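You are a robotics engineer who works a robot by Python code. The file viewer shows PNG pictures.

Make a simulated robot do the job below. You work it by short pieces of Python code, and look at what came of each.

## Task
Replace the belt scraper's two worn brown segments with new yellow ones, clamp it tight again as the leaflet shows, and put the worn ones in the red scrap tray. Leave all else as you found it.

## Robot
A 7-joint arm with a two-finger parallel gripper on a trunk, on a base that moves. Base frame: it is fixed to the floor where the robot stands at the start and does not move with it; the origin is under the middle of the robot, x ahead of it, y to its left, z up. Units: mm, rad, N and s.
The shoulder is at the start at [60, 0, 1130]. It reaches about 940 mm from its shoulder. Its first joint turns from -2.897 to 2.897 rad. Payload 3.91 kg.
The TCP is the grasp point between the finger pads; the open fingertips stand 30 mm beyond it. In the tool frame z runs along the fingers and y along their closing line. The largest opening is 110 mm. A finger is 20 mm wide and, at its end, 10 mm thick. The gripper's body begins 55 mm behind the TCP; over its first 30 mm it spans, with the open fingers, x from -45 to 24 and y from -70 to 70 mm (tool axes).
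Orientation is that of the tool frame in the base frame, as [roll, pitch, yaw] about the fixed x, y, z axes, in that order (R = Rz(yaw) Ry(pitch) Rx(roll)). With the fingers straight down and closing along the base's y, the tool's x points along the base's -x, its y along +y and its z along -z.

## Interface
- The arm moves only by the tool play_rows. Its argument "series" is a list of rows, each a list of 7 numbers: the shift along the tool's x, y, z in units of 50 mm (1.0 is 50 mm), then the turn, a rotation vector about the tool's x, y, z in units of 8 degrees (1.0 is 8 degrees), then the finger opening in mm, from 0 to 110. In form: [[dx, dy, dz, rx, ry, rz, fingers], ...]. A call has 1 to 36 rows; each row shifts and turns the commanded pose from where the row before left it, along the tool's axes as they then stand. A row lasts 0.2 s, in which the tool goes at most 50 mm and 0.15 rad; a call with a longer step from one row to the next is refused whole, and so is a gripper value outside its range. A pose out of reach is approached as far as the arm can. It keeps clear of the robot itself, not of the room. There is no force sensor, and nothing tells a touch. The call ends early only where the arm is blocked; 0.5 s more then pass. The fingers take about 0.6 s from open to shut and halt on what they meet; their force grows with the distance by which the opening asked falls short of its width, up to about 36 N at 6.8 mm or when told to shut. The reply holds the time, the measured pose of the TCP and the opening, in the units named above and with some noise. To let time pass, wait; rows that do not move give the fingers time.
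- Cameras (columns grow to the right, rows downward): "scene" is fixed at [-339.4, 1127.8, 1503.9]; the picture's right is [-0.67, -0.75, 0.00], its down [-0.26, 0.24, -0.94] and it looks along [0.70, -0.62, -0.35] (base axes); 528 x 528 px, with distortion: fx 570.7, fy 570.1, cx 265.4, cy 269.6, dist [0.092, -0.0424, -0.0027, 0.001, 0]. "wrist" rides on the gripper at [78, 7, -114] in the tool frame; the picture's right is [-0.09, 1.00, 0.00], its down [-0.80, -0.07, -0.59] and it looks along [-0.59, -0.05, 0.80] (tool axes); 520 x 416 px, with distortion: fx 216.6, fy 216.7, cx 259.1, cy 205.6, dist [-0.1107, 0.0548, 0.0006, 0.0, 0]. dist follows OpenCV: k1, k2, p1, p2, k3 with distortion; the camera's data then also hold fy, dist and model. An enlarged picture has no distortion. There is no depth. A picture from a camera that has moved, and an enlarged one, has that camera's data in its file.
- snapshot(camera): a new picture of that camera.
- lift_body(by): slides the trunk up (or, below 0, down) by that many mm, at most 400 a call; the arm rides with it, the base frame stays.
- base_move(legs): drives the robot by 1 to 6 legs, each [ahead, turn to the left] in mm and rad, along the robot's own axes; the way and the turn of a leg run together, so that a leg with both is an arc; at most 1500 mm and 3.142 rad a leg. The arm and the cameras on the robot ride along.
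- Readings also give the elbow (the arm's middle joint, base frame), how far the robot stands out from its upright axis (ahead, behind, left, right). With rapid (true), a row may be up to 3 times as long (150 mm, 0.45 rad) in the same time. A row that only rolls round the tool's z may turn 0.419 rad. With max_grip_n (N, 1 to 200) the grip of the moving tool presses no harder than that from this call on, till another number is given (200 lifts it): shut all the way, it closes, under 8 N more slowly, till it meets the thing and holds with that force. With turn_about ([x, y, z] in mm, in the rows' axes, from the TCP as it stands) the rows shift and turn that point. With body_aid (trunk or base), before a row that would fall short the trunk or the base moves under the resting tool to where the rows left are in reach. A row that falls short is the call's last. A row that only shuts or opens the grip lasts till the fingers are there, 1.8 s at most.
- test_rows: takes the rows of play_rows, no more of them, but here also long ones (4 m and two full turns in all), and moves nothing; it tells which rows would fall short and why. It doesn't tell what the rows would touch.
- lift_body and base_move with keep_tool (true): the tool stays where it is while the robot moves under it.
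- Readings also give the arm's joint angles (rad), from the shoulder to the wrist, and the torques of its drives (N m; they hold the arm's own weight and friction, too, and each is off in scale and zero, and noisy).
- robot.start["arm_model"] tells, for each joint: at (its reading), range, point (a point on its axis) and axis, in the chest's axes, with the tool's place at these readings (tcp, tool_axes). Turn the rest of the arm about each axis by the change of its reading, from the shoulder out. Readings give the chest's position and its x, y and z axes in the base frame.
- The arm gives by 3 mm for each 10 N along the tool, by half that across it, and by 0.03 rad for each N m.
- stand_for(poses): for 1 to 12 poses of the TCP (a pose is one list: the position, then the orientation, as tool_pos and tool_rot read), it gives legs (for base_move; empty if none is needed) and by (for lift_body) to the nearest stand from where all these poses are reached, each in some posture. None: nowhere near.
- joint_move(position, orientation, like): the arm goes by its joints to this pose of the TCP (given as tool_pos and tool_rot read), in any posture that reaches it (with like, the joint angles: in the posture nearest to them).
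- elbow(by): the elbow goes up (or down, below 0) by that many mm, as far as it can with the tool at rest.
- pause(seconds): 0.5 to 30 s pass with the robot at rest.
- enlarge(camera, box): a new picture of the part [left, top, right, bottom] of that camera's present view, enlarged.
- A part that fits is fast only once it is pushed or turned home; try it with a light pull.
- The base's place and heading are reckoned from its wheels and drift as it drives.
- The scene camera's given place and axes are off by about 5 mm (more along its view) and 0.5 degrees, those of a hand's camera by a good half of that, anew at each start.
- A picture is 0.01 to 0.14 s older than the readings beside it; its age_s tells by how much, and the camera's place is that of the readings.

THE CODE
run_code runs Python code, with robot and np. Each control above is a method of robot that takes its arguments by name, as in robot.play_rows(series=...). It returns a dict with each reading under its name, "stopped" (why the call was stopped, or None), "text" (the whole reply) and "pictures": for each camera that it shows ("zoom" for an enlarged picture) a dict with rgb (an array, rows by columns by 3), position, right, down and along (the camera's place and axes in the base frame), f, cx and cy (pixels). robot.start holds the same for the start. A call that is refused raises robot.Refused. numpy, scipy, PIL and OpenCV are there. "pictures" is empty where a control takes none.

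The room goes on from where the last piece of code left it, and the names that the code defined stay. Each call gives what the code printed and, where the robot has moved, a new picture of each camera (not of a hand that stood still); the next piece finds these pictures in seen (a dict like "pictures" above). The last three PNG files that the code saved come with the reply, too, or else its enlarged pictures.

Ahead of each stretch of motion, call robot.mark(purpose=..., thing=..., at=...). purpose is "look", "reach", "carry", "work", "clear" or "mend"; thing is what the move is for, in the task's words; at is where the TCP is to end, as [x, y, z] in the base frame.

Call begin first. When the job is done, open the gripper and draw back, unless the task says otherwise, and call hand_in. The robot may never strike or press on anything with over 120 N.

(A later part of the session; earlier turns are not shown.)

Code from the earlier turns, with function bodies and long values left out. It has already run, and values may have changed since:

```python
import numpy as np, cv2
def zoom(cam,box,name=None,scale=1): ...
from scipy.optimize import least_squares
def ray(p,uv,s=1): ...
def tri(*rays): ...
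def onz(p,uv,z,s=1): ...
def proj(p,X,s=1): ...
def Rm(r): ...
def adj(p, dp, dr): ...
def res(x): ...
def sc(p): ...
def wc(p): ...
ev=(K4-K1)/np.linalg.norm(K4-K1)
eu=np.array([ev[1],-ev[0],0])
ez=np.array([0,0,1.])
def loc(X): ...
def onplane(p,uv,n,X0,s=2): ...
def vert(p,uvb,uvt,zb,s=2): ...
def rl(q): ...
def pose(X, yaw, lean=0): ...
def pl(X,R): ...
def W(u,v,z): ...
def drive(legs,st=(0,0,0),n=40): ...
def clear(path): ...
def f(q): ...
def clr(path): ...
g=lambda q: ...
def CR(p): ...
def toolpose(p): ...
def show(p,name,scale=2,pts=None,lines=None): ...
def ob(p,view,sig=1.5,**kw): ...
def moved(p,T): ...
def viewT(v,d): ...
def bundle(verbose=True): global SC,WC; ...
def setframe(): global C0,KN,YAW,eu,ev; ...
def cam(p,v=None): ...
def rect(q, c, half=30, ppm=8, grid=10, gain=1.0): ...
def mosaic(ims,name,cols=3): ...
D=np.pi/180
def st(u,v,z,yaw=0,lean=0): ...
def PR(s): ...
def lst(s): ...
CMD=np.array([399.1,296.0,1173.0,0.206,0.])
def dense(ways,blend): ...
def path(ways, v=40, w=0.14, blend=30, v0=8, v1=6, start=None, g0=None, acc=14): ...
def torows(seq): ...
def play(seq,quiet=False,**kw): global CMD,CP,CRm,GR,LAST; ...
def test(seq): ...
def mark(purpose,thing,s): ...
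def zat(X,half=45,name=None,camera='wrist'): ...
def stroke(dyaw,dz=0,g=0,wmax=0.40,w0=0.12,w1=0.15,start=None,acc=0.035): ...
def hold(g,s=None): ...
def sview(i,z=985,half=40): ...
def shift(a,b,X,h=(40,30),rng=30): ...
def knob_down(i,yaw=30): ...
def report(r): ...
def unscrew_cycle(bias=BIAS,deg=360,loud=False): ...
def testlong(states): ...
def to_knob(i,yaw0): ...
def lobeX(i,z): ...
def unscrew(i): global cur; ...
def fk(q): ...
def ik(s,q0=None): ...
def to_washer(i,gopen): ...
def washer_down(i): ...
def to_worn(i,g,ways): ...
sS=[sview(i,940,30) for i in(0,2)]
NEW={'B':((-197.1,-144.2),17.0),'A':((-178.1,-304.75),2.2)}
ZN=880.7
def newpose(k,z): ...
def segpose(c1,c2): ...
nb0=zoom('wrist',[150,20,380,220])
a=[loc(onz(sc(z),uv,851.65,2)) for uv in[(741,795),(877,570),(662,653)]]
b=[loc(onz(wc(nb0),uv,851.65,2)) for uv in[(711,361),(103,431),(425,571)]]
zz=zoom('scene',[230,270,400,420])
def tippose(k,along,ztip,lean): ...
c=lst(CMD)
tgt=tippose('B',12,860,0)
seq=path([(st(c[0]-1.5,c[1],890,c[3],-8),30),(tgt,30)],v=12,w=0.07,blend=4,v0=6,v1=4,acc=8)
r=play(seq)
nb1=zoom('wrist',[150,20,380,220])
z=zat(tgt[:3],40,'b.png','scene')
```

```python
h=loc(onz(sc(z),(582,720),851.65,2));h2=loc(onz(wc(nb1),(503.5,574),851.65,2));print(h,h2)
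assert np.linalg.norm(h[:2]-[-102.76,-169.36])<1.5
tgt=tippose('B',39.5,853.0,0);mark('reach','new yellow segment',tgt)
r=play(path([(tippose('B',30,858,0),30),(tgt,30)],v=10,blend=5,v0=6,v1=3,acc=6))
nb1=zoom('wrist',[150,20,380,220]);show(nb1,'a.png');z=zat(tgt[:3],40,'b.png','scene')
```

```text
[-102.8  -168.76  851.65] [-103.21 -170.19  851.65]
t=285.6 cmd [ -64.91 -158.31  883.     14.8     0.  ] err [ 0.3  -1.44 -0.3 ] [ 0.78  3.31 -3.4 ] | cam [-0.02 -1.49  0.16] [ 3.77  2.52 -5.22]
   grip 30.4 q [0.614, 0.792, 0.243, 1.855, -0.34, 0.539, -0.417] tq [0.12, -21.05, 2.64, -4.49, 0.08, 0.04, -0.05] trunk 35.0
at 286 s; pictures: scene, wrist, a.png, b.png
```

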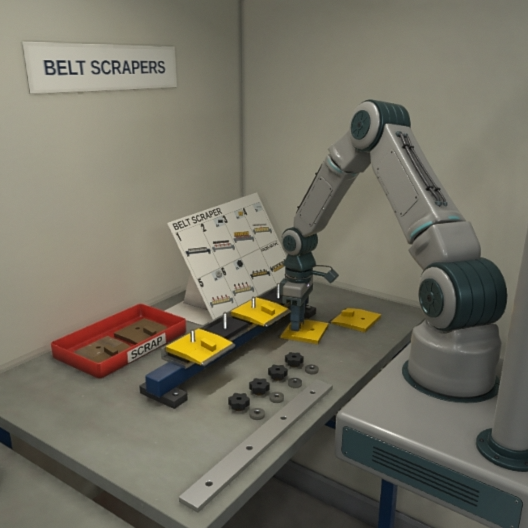

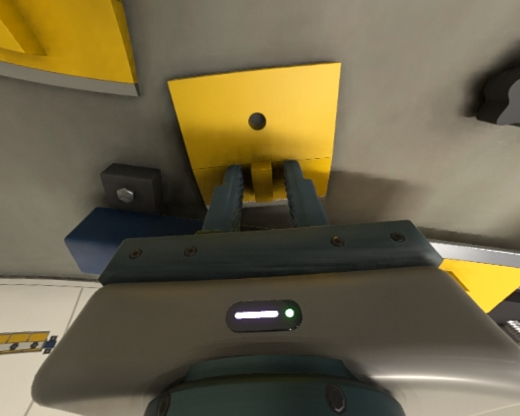

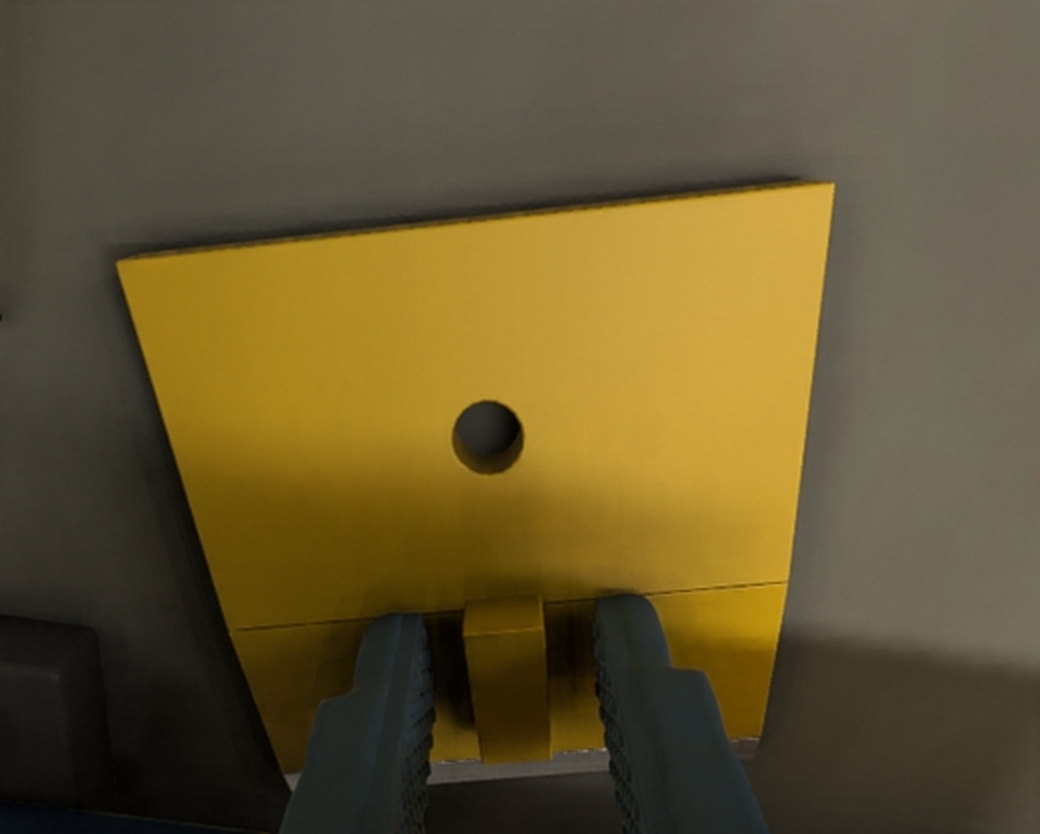

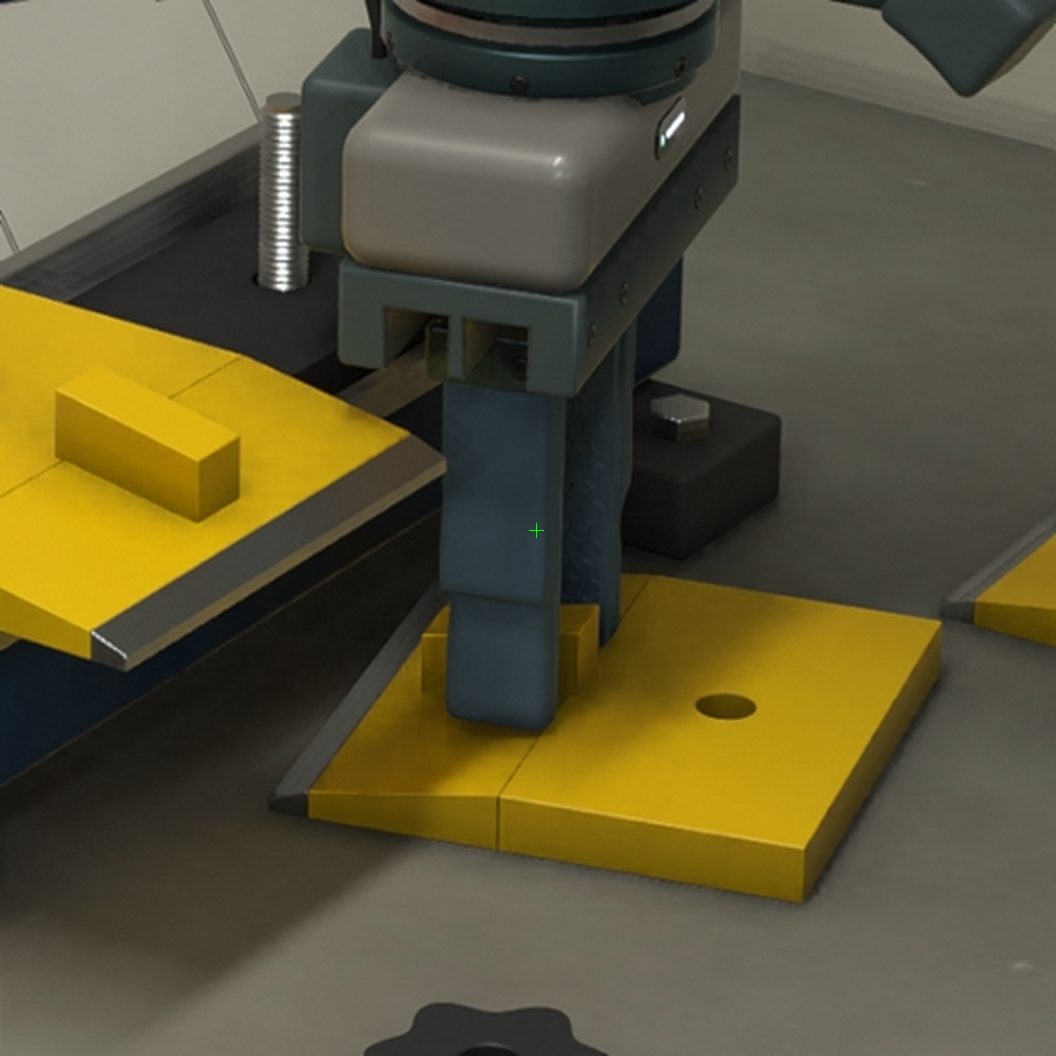

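```python
r=play(hold(0))
def holefit(p,X,rad,zaxis=ez,rr=(0.7,1.3),sign=1,arc=None,ret=False):
    # fit a circle's centre in the plane through X from radial edges (dark inside for sign=1)
    q=cam(p);g=cv2.GaussianBlur(p['rgb'].astype(np.float32).mean(2),(0,0),0.8);c=np.array(X,float)
    for it in range(4):
        th=np.linspace(0,2*np.pi,90,endpoint=False);rs=np.linspace(rr[0]*rad,rr[1]*rad,80);pts=[]
        for t in th:
            d=np.cos(t)*eu+np.sin(t)*ev;uv=proj(q,c+rs[:,None]*d).astype(np.float32)
            val=cv2.remap(g,uv[None,:,0],uv[None,:,1],cv2.INTER_LINEAR)[0];gr=np.gradient(val);gr=np.abs(gr) if sign==0 else gr*sign;k=gr.argmax();pts.append((rs[k]*np.cos(t),rs[k]*np.sin(t)))
        pts=np.array(pts);s=least_squares(lambda x:np.hypot(*(pts-x[:2]).T)-x[2],[0,0,rad],loss='cauchy',f_scale=0.08)
        c=c+s.x[0]*eu+s.x[1]*ev
    return c,round(s.x[2],2),round(float(np.median(np.abs(s.fun))),3)
def circ(p,c,rad,s=2):
    t=np.linspace(0,2*np.pi,60);return proj(cam(p),c+rad*(np.cos(t)[:,None]*eu+np.sin(t)[:,None]*ev),s)
def intool(p,X): P,R=toolpose(p);return R.T@(np.array(X)-P)
def fromtool(p,t): P,R=toolpose(p);return P+R@np.array(t,float)
nb2=zoom('wrist',[210,82,305,158]);c,rad,e=holefit(nb2,W(-103,-169.5,851.65),6);print(loc(c),rad,e,intool(nb2,c))
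show(nb2,'a.png',lines=[circ(nb2,c,rad)])
nb3=zoom('wrist',[150,20,380,220]);show(nb3,'b.png')
HB=intool(nb2,c)
```

```text
t=286.1 cmd [ -64.91 -158.31  883.     14.8     0.  ] err [ 0.42 -1.37 -0.3 ] [ 0.78  3.31 -3.4 ] | cam [ 0.19 -1.37  0.11] [ 2.69  2.94 -5.36]
   grip 13.4 q [0.613, 0.792, 0.241, 1.855, -0.342, 0.539, -0.415] tq [-0.02, -20.9, 2.11, -4.75, 0.02, 0.07, -0.05] trunk 35.0 
[-102.56 -169.72  851.65] 5.82 0.059 [39.08 -0.35 31.54]
at 286 s; pictures: scene, wrist, a.png, b.png
```

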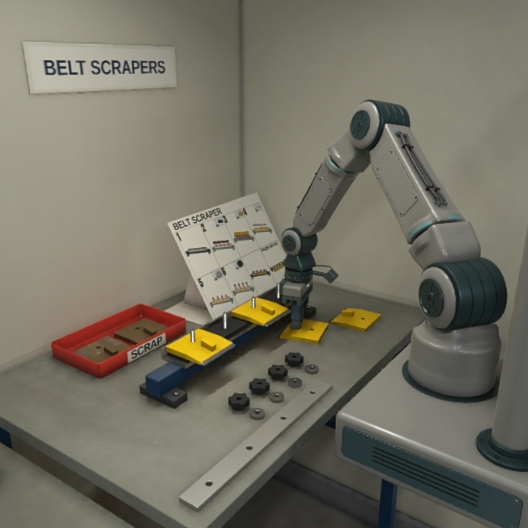

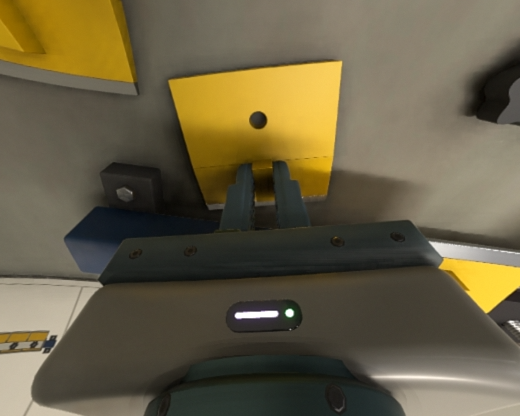

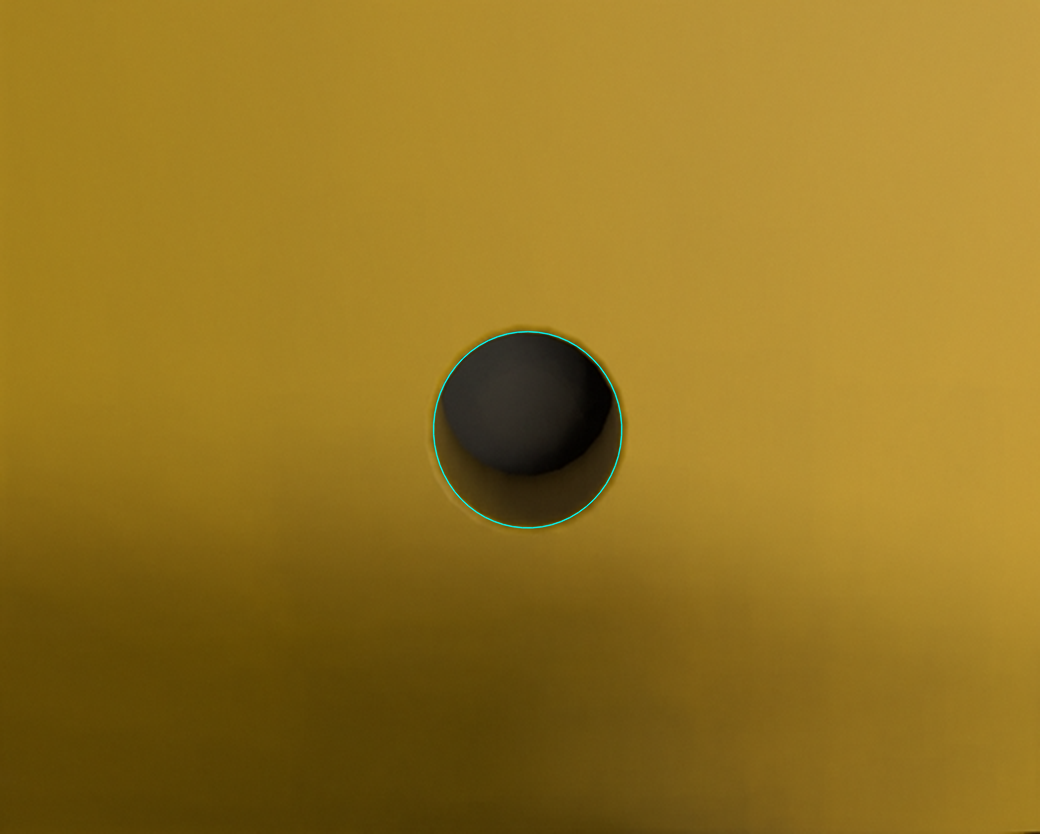

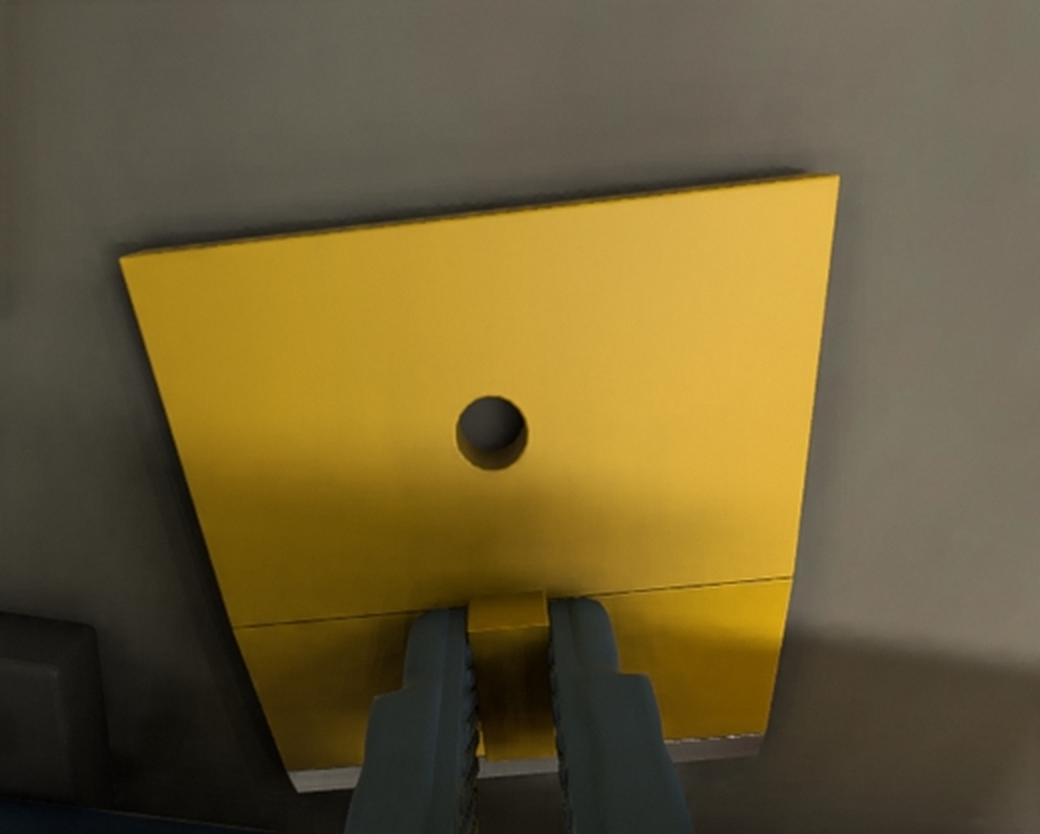

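```python
a=[intool(nb3,onz(wc(nb3),uv,851.65,2)) for uv in[(121,259),(839,176)]];print(a,np.degrees(np.arctan2(a[1][0]-a[0][0],a[1][1]-a[0][1])))
c=lst(CMD);tgt=st(-39.2,55.3,1003,179.8);mark('carry','new yellow segment',st(-39.2,55.3,960.5,179.8))
seq=path([(st(c[0],c[1],889,c[3]),0),(st(-128,c[1]-3,893,c[3]),0),(st(-128,c[1]+5,1022,32),0),(st(-39.2,55.3,1026,179.8),0),(tgt,0)],v=36,w=0.24,blend=[4,18,25,14],v0=5,v1=3,acc=8)
print(len(seq));test(seq)
r=play(seq)
hb=zoom('wrist',[210,82,305,158]);Hh=fromtool(hb,HB);c,rad,e=holefit(hb,Hh,5.9);print('hole',loc(c),rad,e,intool(hb,c))
show(hb,'a.png',lines=[circ(hb,c,rad),circ(hb,W(-0.1,54.5,955.5),4.2)])
hb2=zoom('wrist',[120,20,400,230]);show(hb2,'b.png');z=sview(2,955,35);show(z,'c.png')
```

```text
[array([ 68.25, -51.83,  31.43]), array([69.16, 50.8 , 31.78])] 0.5065254191464962
21
every row is in reach
t=290.7 cmd [ -39.2   55.3 1003.   179.8    0. ] err [ 1.16 -1.16 -1.3 ] [-0.56  5.   -7.19] | cam [ 0.99 -0.06  0.2 ] [ 1.15  5.02 -6.2 ]
   grip 13.4 q [0.731, 0.761, 1.019, 1.918, -0.806, 0.948, -2.463] tq [0.47, -18.23, 6.95, -4.88, -0.05, -0.17, -0.03] trunk 35.0 
hole [  0.72  55.42 971.46] 5.9 0.097 [39.08 -0.52 31.54]
at 291 s; pictures: scene, wrist, a.png, b.png, c.png
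```

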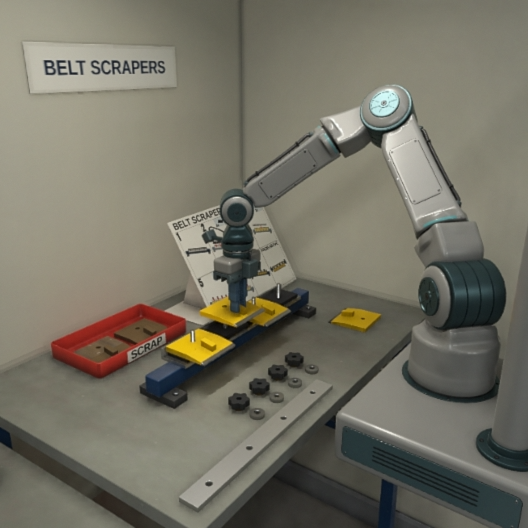

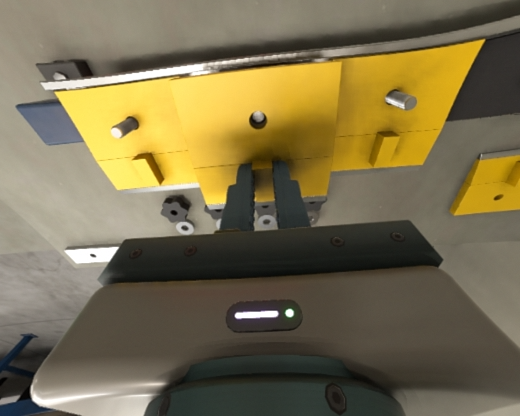

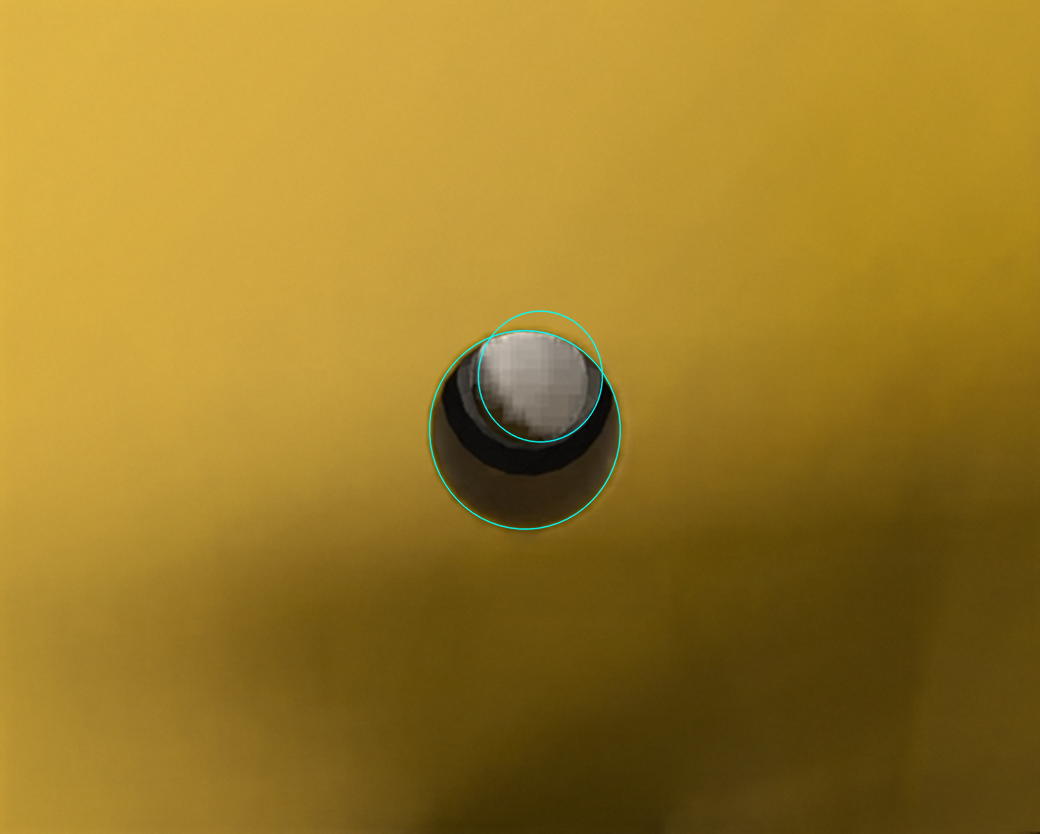

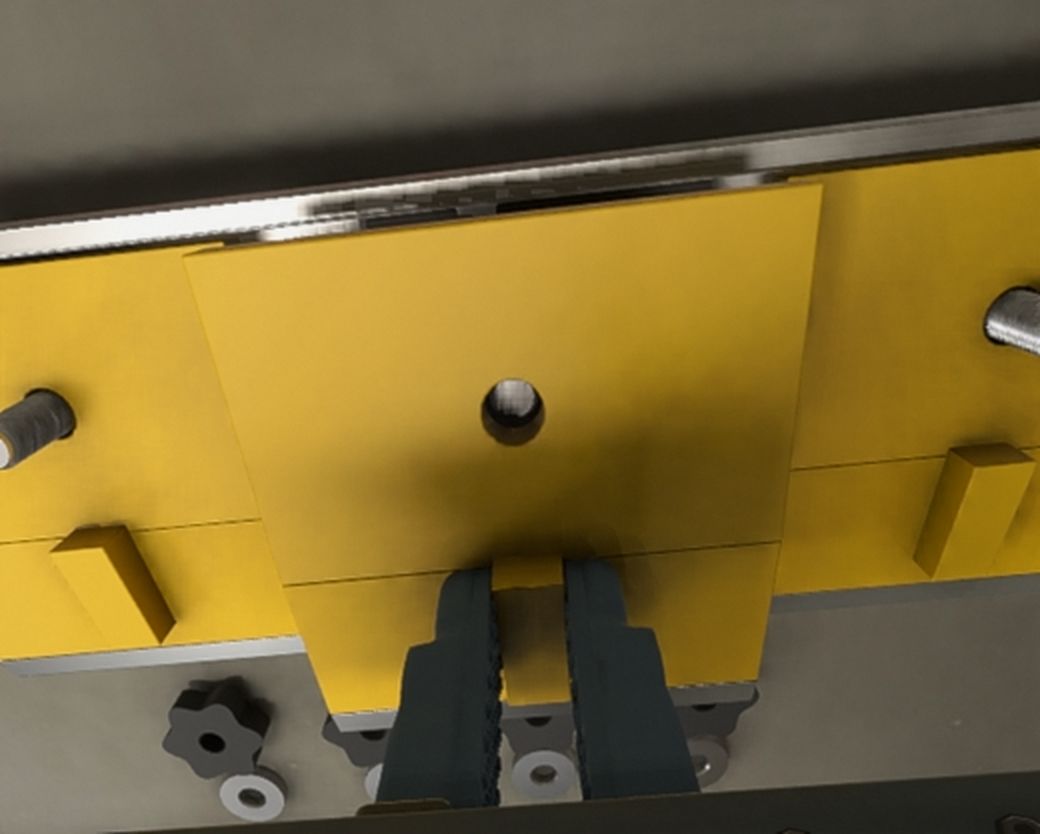

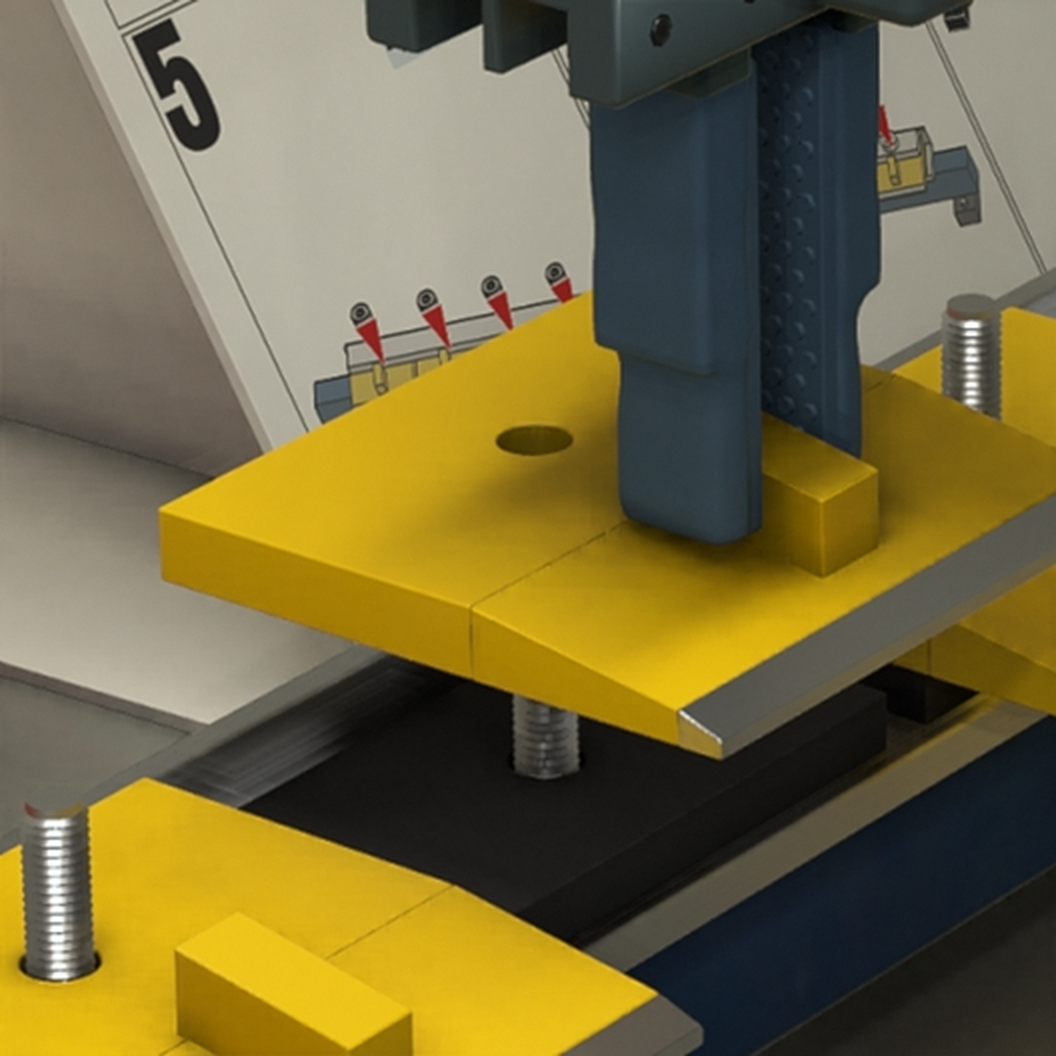

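```python
print('stud',loc(onz(wc(hb),(532,378),955.5,2)),'hole scene',loc(onz(sc(z),(535,440),971.46,2)),'stud scene',loc(onz(sc(sS[1]),(545,433),955.5,2)))
def edge(p,a,b,zz):
    A,B=loc(onz(cam(p),a,zz,2)),loc(onz(cam(p),b,zz,2));d=B-A;d*=np.sign(d[1]);return A,B,round(np.degrees(np.arctan2(-d[0],d[1])),2)
print(edge(hb2,(185,255),(823,184),971.46));print(edge(hb2,(0,265),(1039,149),929.3))
print(edge(hb2,(283,586),(779,542),971.46));print(edge(hb2,(0,543),(1039,447),929.3))
```

```text
stud [ -0.1   55.04 955.5 ] hole scene [ -0.03  55.39 971.46] stud scene [ -0.98  55.14 955.5 ]
(array([ 30.59, 105.98, 971.46]), array([ 30.16,   3.96, 971.46]), np.float64(-0.24))
(array([ 30.07, 161.57, 929.3 ]), array([ 29.1 , -51.23, 929.3 ]), np.float64(-0.26))
(array([-29.17, 106.8 , 971.46]), array([-29.34,   4.34, 971.46]), np.float64(-0.1))
(array([-29.83, 192.99, 929.3 ]), array([-30.67, -69.26, 929.3 ]), np.float64(-0.18))
at 291 s; pictures: none, as the robot has not moved
```

```python
seq=path([(st(-40.05,54.95,1000.5,179.8),0),(st(-40.05,54.95,994,179.8),0)],v=3.5,blend=0.5,v0=2.5,v1=3.5,acc=2)
seq+=path([(st(-40.05,54.95,960.6,179.8),0)],start=seq[-1][:5],v=9,v0=3.5,v1=2.5,acc=3)
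r=play(seq)
hb2=zoom('wrist',[120,20,400,230]);show(hb2,'a.png');z=sview(2,935,45);show(z,'b.png')
```

```text
t=292.8 cmd [-40.05  54.95 960.6  179.8    0.  ] err [ 0.6  -1.62  2.  ] [-0.57  3.   -7.19] | cam [1.16 0.84 0.6 ] [-0.23  5.13 -6.75]
   grip 13.4 q [0.682, 0.817, 0.944, 1.939, -0.881, 0.871, -2.409] tq [0.05, -18.68, 6.91, -4.75, 0.04, 0.01, -0.16] trunk 35.0
at 293 s; pictures: scene, wrist, a.png, b.png
```

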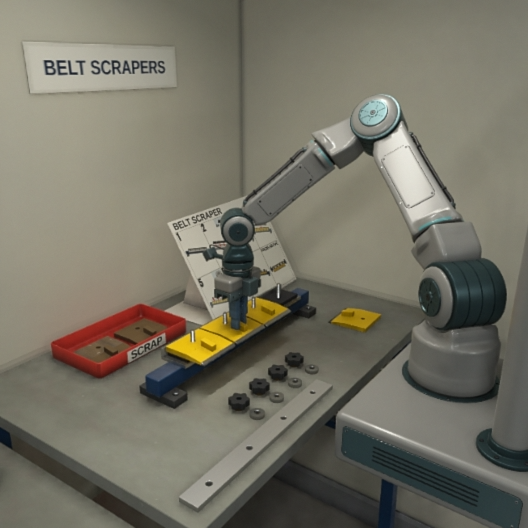

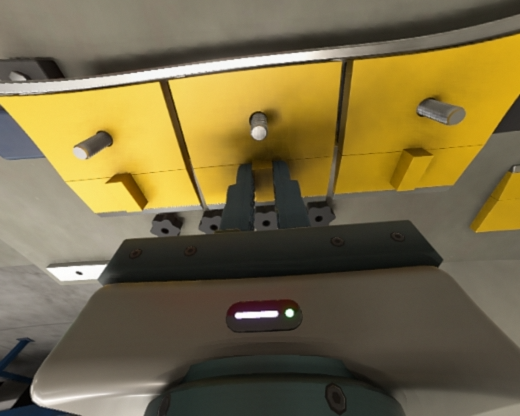

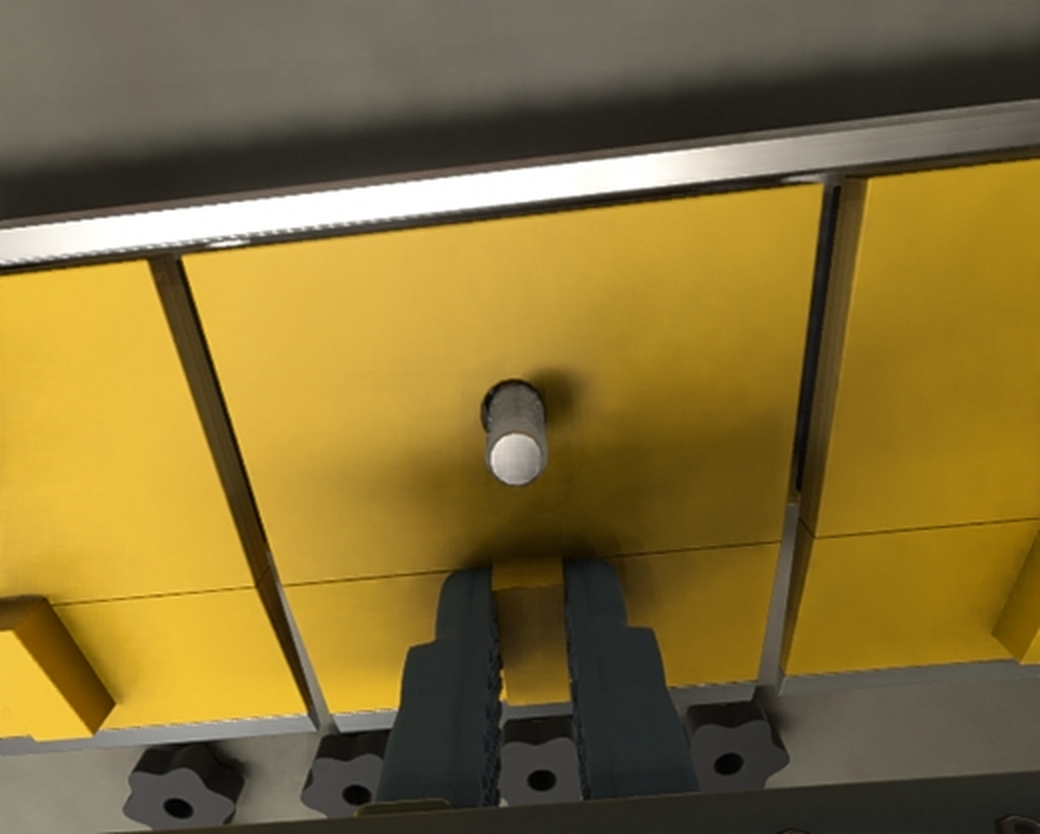

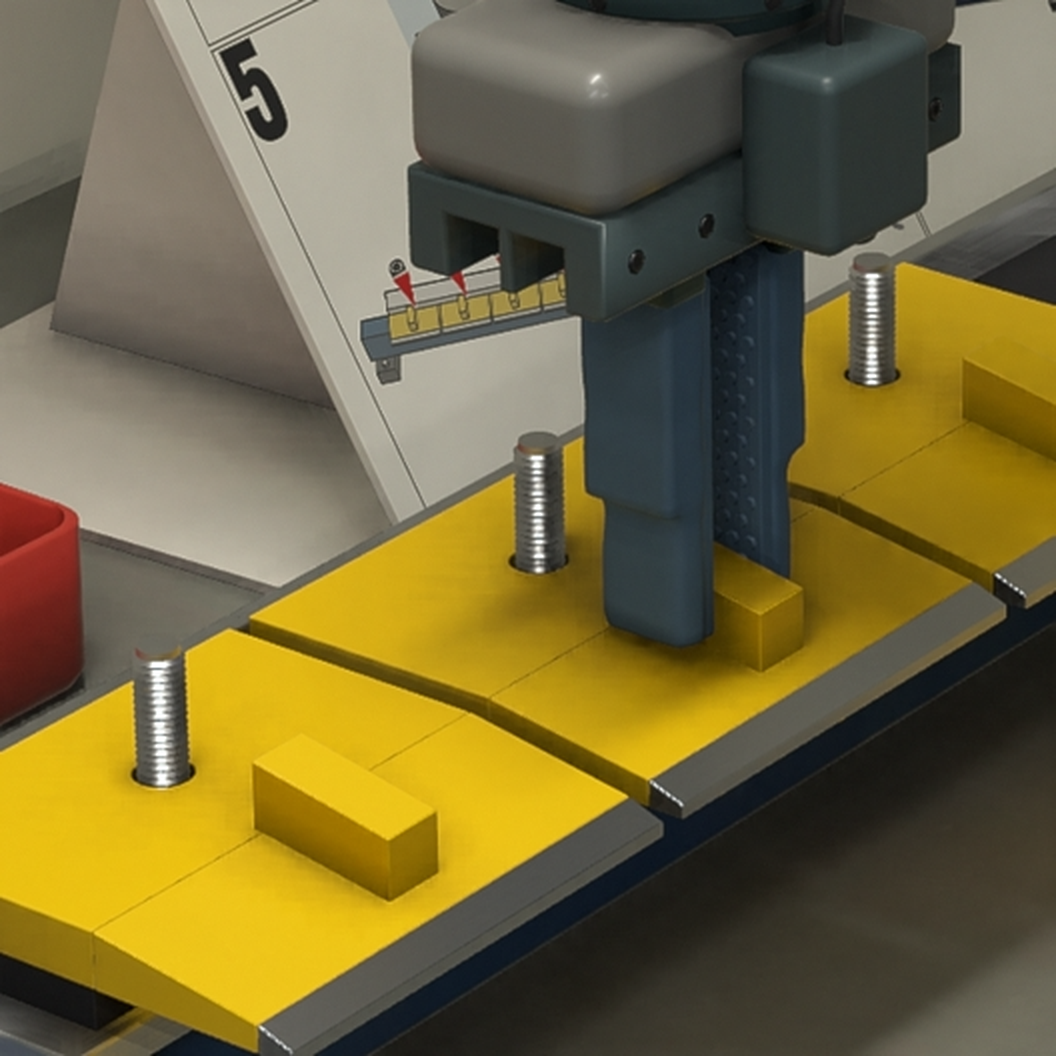

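```python
c=lst(CMD);mark('clear','new yellow segment',st(c[0],c[1],1000,c[3]));play(hold(30),quiet=True)
tgt=tippose('A',39.5,885,0);mark('reach','new yellow segment',tippose('A',39.5,853,0))
seq=path([(st(c[0],c[1],1012,c[3]),30),(tippose('A',39.5,965,0),30),(tgt,30)],v=45,w=0.3,blend=[14,55],v0=10,v1=6)
r=play(seq)
na0=zoom('wrist',[150,20,380,220]);show(na0,'a.png');z=zoom('scene',[150,240,400,420]);show(z,'b.png')
c,rad,e=holefit(na0,W(*NEW['A'][0],851.65),5.9);print(loc(c),rad,e)
```

```text
t=297.0 cmd [-138.43 -302.38  915.      2.2     0.  ] err [-1.84 -0.64 -1.3 ] [ 3.52  2.13 -5.49] | cam [-0.6  -0.64  0.9 ] [ 4.48  1.01 -3.79]
   grip 30.6 q [0.915, 0.756, 0.225, 1.785, -0.258, 0.634, -0.59] tq [0.05, -21.65, 2.31, -4.59, 0.0, -0.09, -0.06] trunk 35.0 
[-178.39 -305.78  851.65] 5.83 0.05
at 297 s; pictures: scene, wrist, a.png, b.png
```

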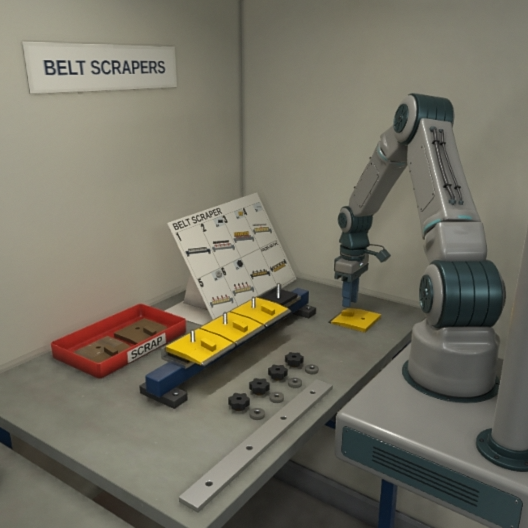

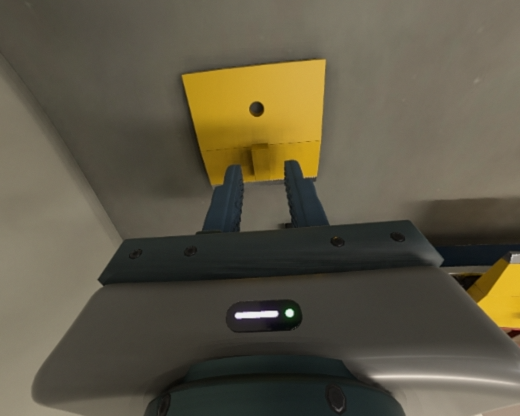

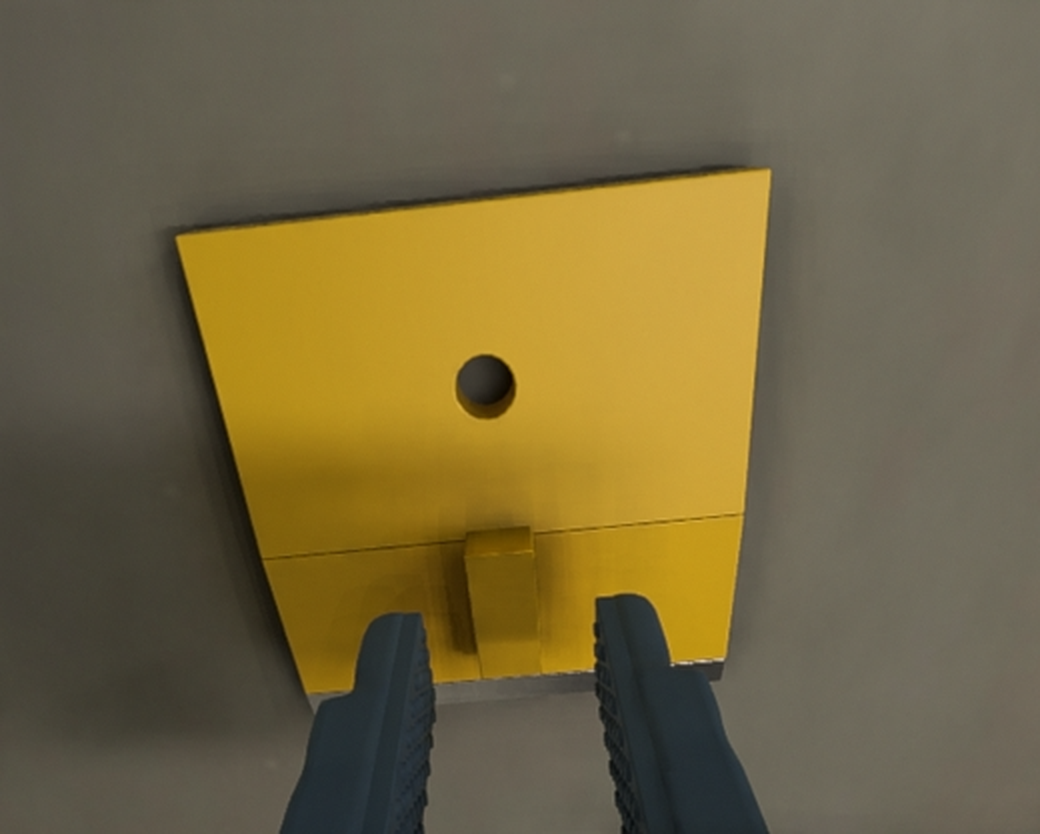

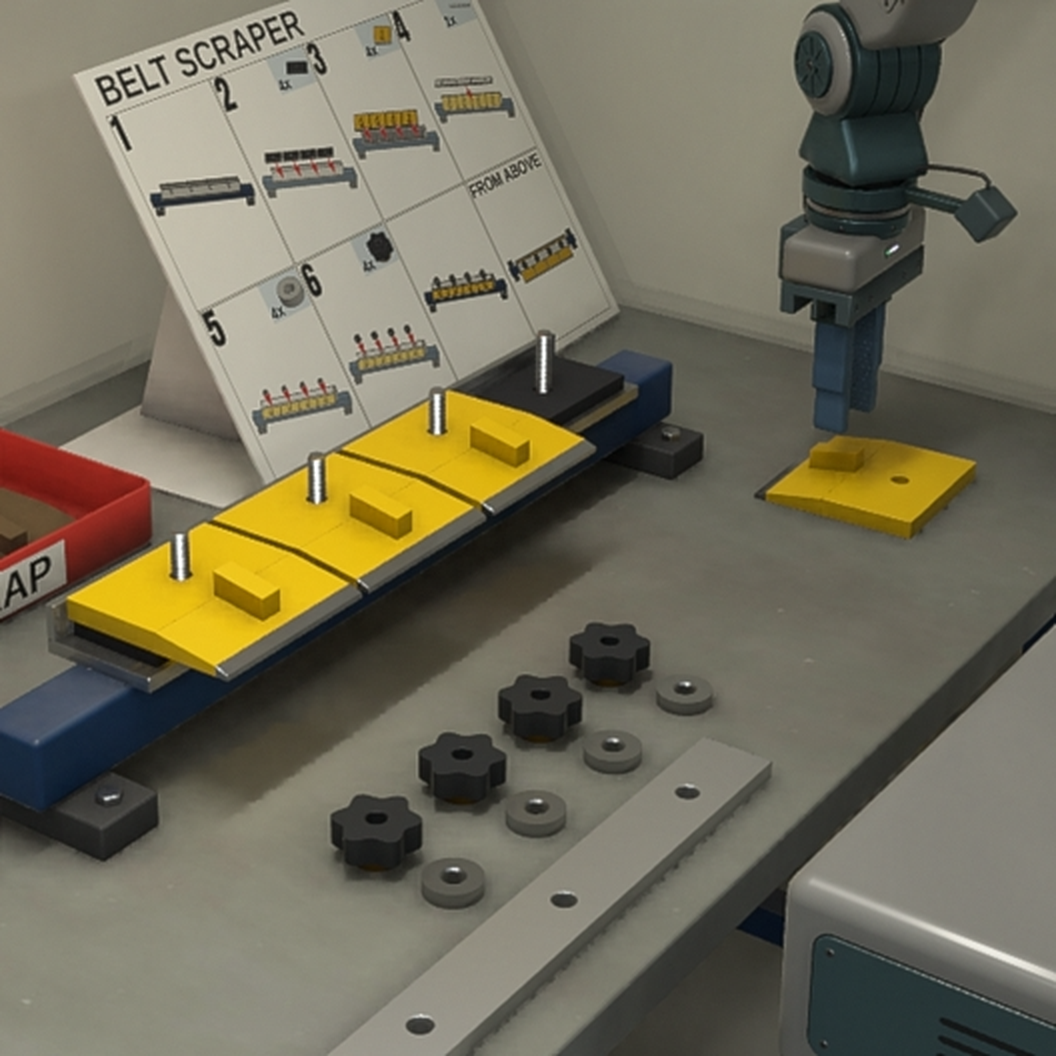

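```python
NEW['A']=((-178.0,-305.6),2.2)
tgt=tippose('A',39.5,853.0,0)
r=play(path([(tgt,30)],v=14,v0=8,v1=3,acc=6));r=play(hold(0))
assert 12<r['gripper_width']<15
na2=zoom('wrist',[210,82,305,158]);c,rad,e=holefit(na2,W(*NEW['A'][0],851.65),5.9);HA=intool(na2,c);print(loc(c),rad,e,HA)
assert abs(HA[0]-39.3)<2 and abs(HA[1])<1.5
c=lst(CMD);tgt=st(-0.8-HA[0],-164.2+HA[1],1003,-180.2);mark('carry','new yellow segment',st(-0.8-HA[0],-164.2,960.6,-180.2))
seq=path([(st(c[0],c[1],905,c[3]),0),(st(c[0]+5,c[1]+10,1022,-35),0),(tgt+[0,0,23,0,0],0),(tgt,0)],v=36,w=0.24,blend=[10,25,14],v0=5,v1=3,acc=8)
print(len(seq));test(seq)
r=play(seq)
ha=zoom('wrist',[210,82,305,158]);c,rad,e=holefit(ha,fromtool(ha,HA),5.9);print('hole',loc(c),rad,e,intool(ha,c))
show(ha,'a.png',lines=[circ(ha,c,rad),circ(ha,W(-0.9,-164.9,955.5),4.2)])
ha2=zoom('wrist',[120,20,400,230]);show(ha2,'b.png');z=sview(0,955,35);show(z,'c.png')
```

```text
t=298.2 cmd [-138.53 -303.28  883.      2.2     0.  ] err [-2.   -1.83  0.1 ] [ 3.51  2.13 -1.49] | cam [-1.91 -0.12  1.01] [ 5.24 -0.35 -2.44]
   grip 30.6 q [0.901, 0.819, 0.204, 1.778, -0.272, 0.576, -0.581] tq [0.4, -21.77, 2.2, -4.92, 0.0, -0.13, -0.11] trunk 35.0 
t=298.8 cmd [-138.53 -303.28  883.      2.2     0.  ] err [-1.81 -1.88  0.6 ] [ 3.51  2.13 -1.49] | cam [-1.8  -0.79  1.36] [ 4.61  0.29 -3.08]
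   grip 13.4 q [0.902, 0.819, 0.206, 1.778, -0.272, 0.578, -0.581] tq [-0.11, -21.56, 1.59, -4.63, -0.01, -0.08, -0.02] trunk 35.0 
[-178.87 -305.57  851.65] 5.84 0.054 [38.57 -0.28 32.71]
20
every row is in reach
t=303.2 cmd [ -39.37 -164.48 1003.   -180.2     0.  ] err [-0.89 -1.38  0.5 ] [0.6  3.   1.81] | cam [-0.17 -1.87 -0.21] [0.06 5.03 3.25]
   grip 13.4 q [0.077, 0.641, -0.464, 1.742, 0.363, 0.848, 2.421] tq [0.42, -21.19, -2.33, -6.82, 0.07, -0.15, -0.13] trunk 35.0 
hole [  -1.13 -165.87  969.89] 5.92 0.145 [38.58 -0.48 32.71]
at 303 s; pictures: scene, wrist, a.png, b.png, c.png
```

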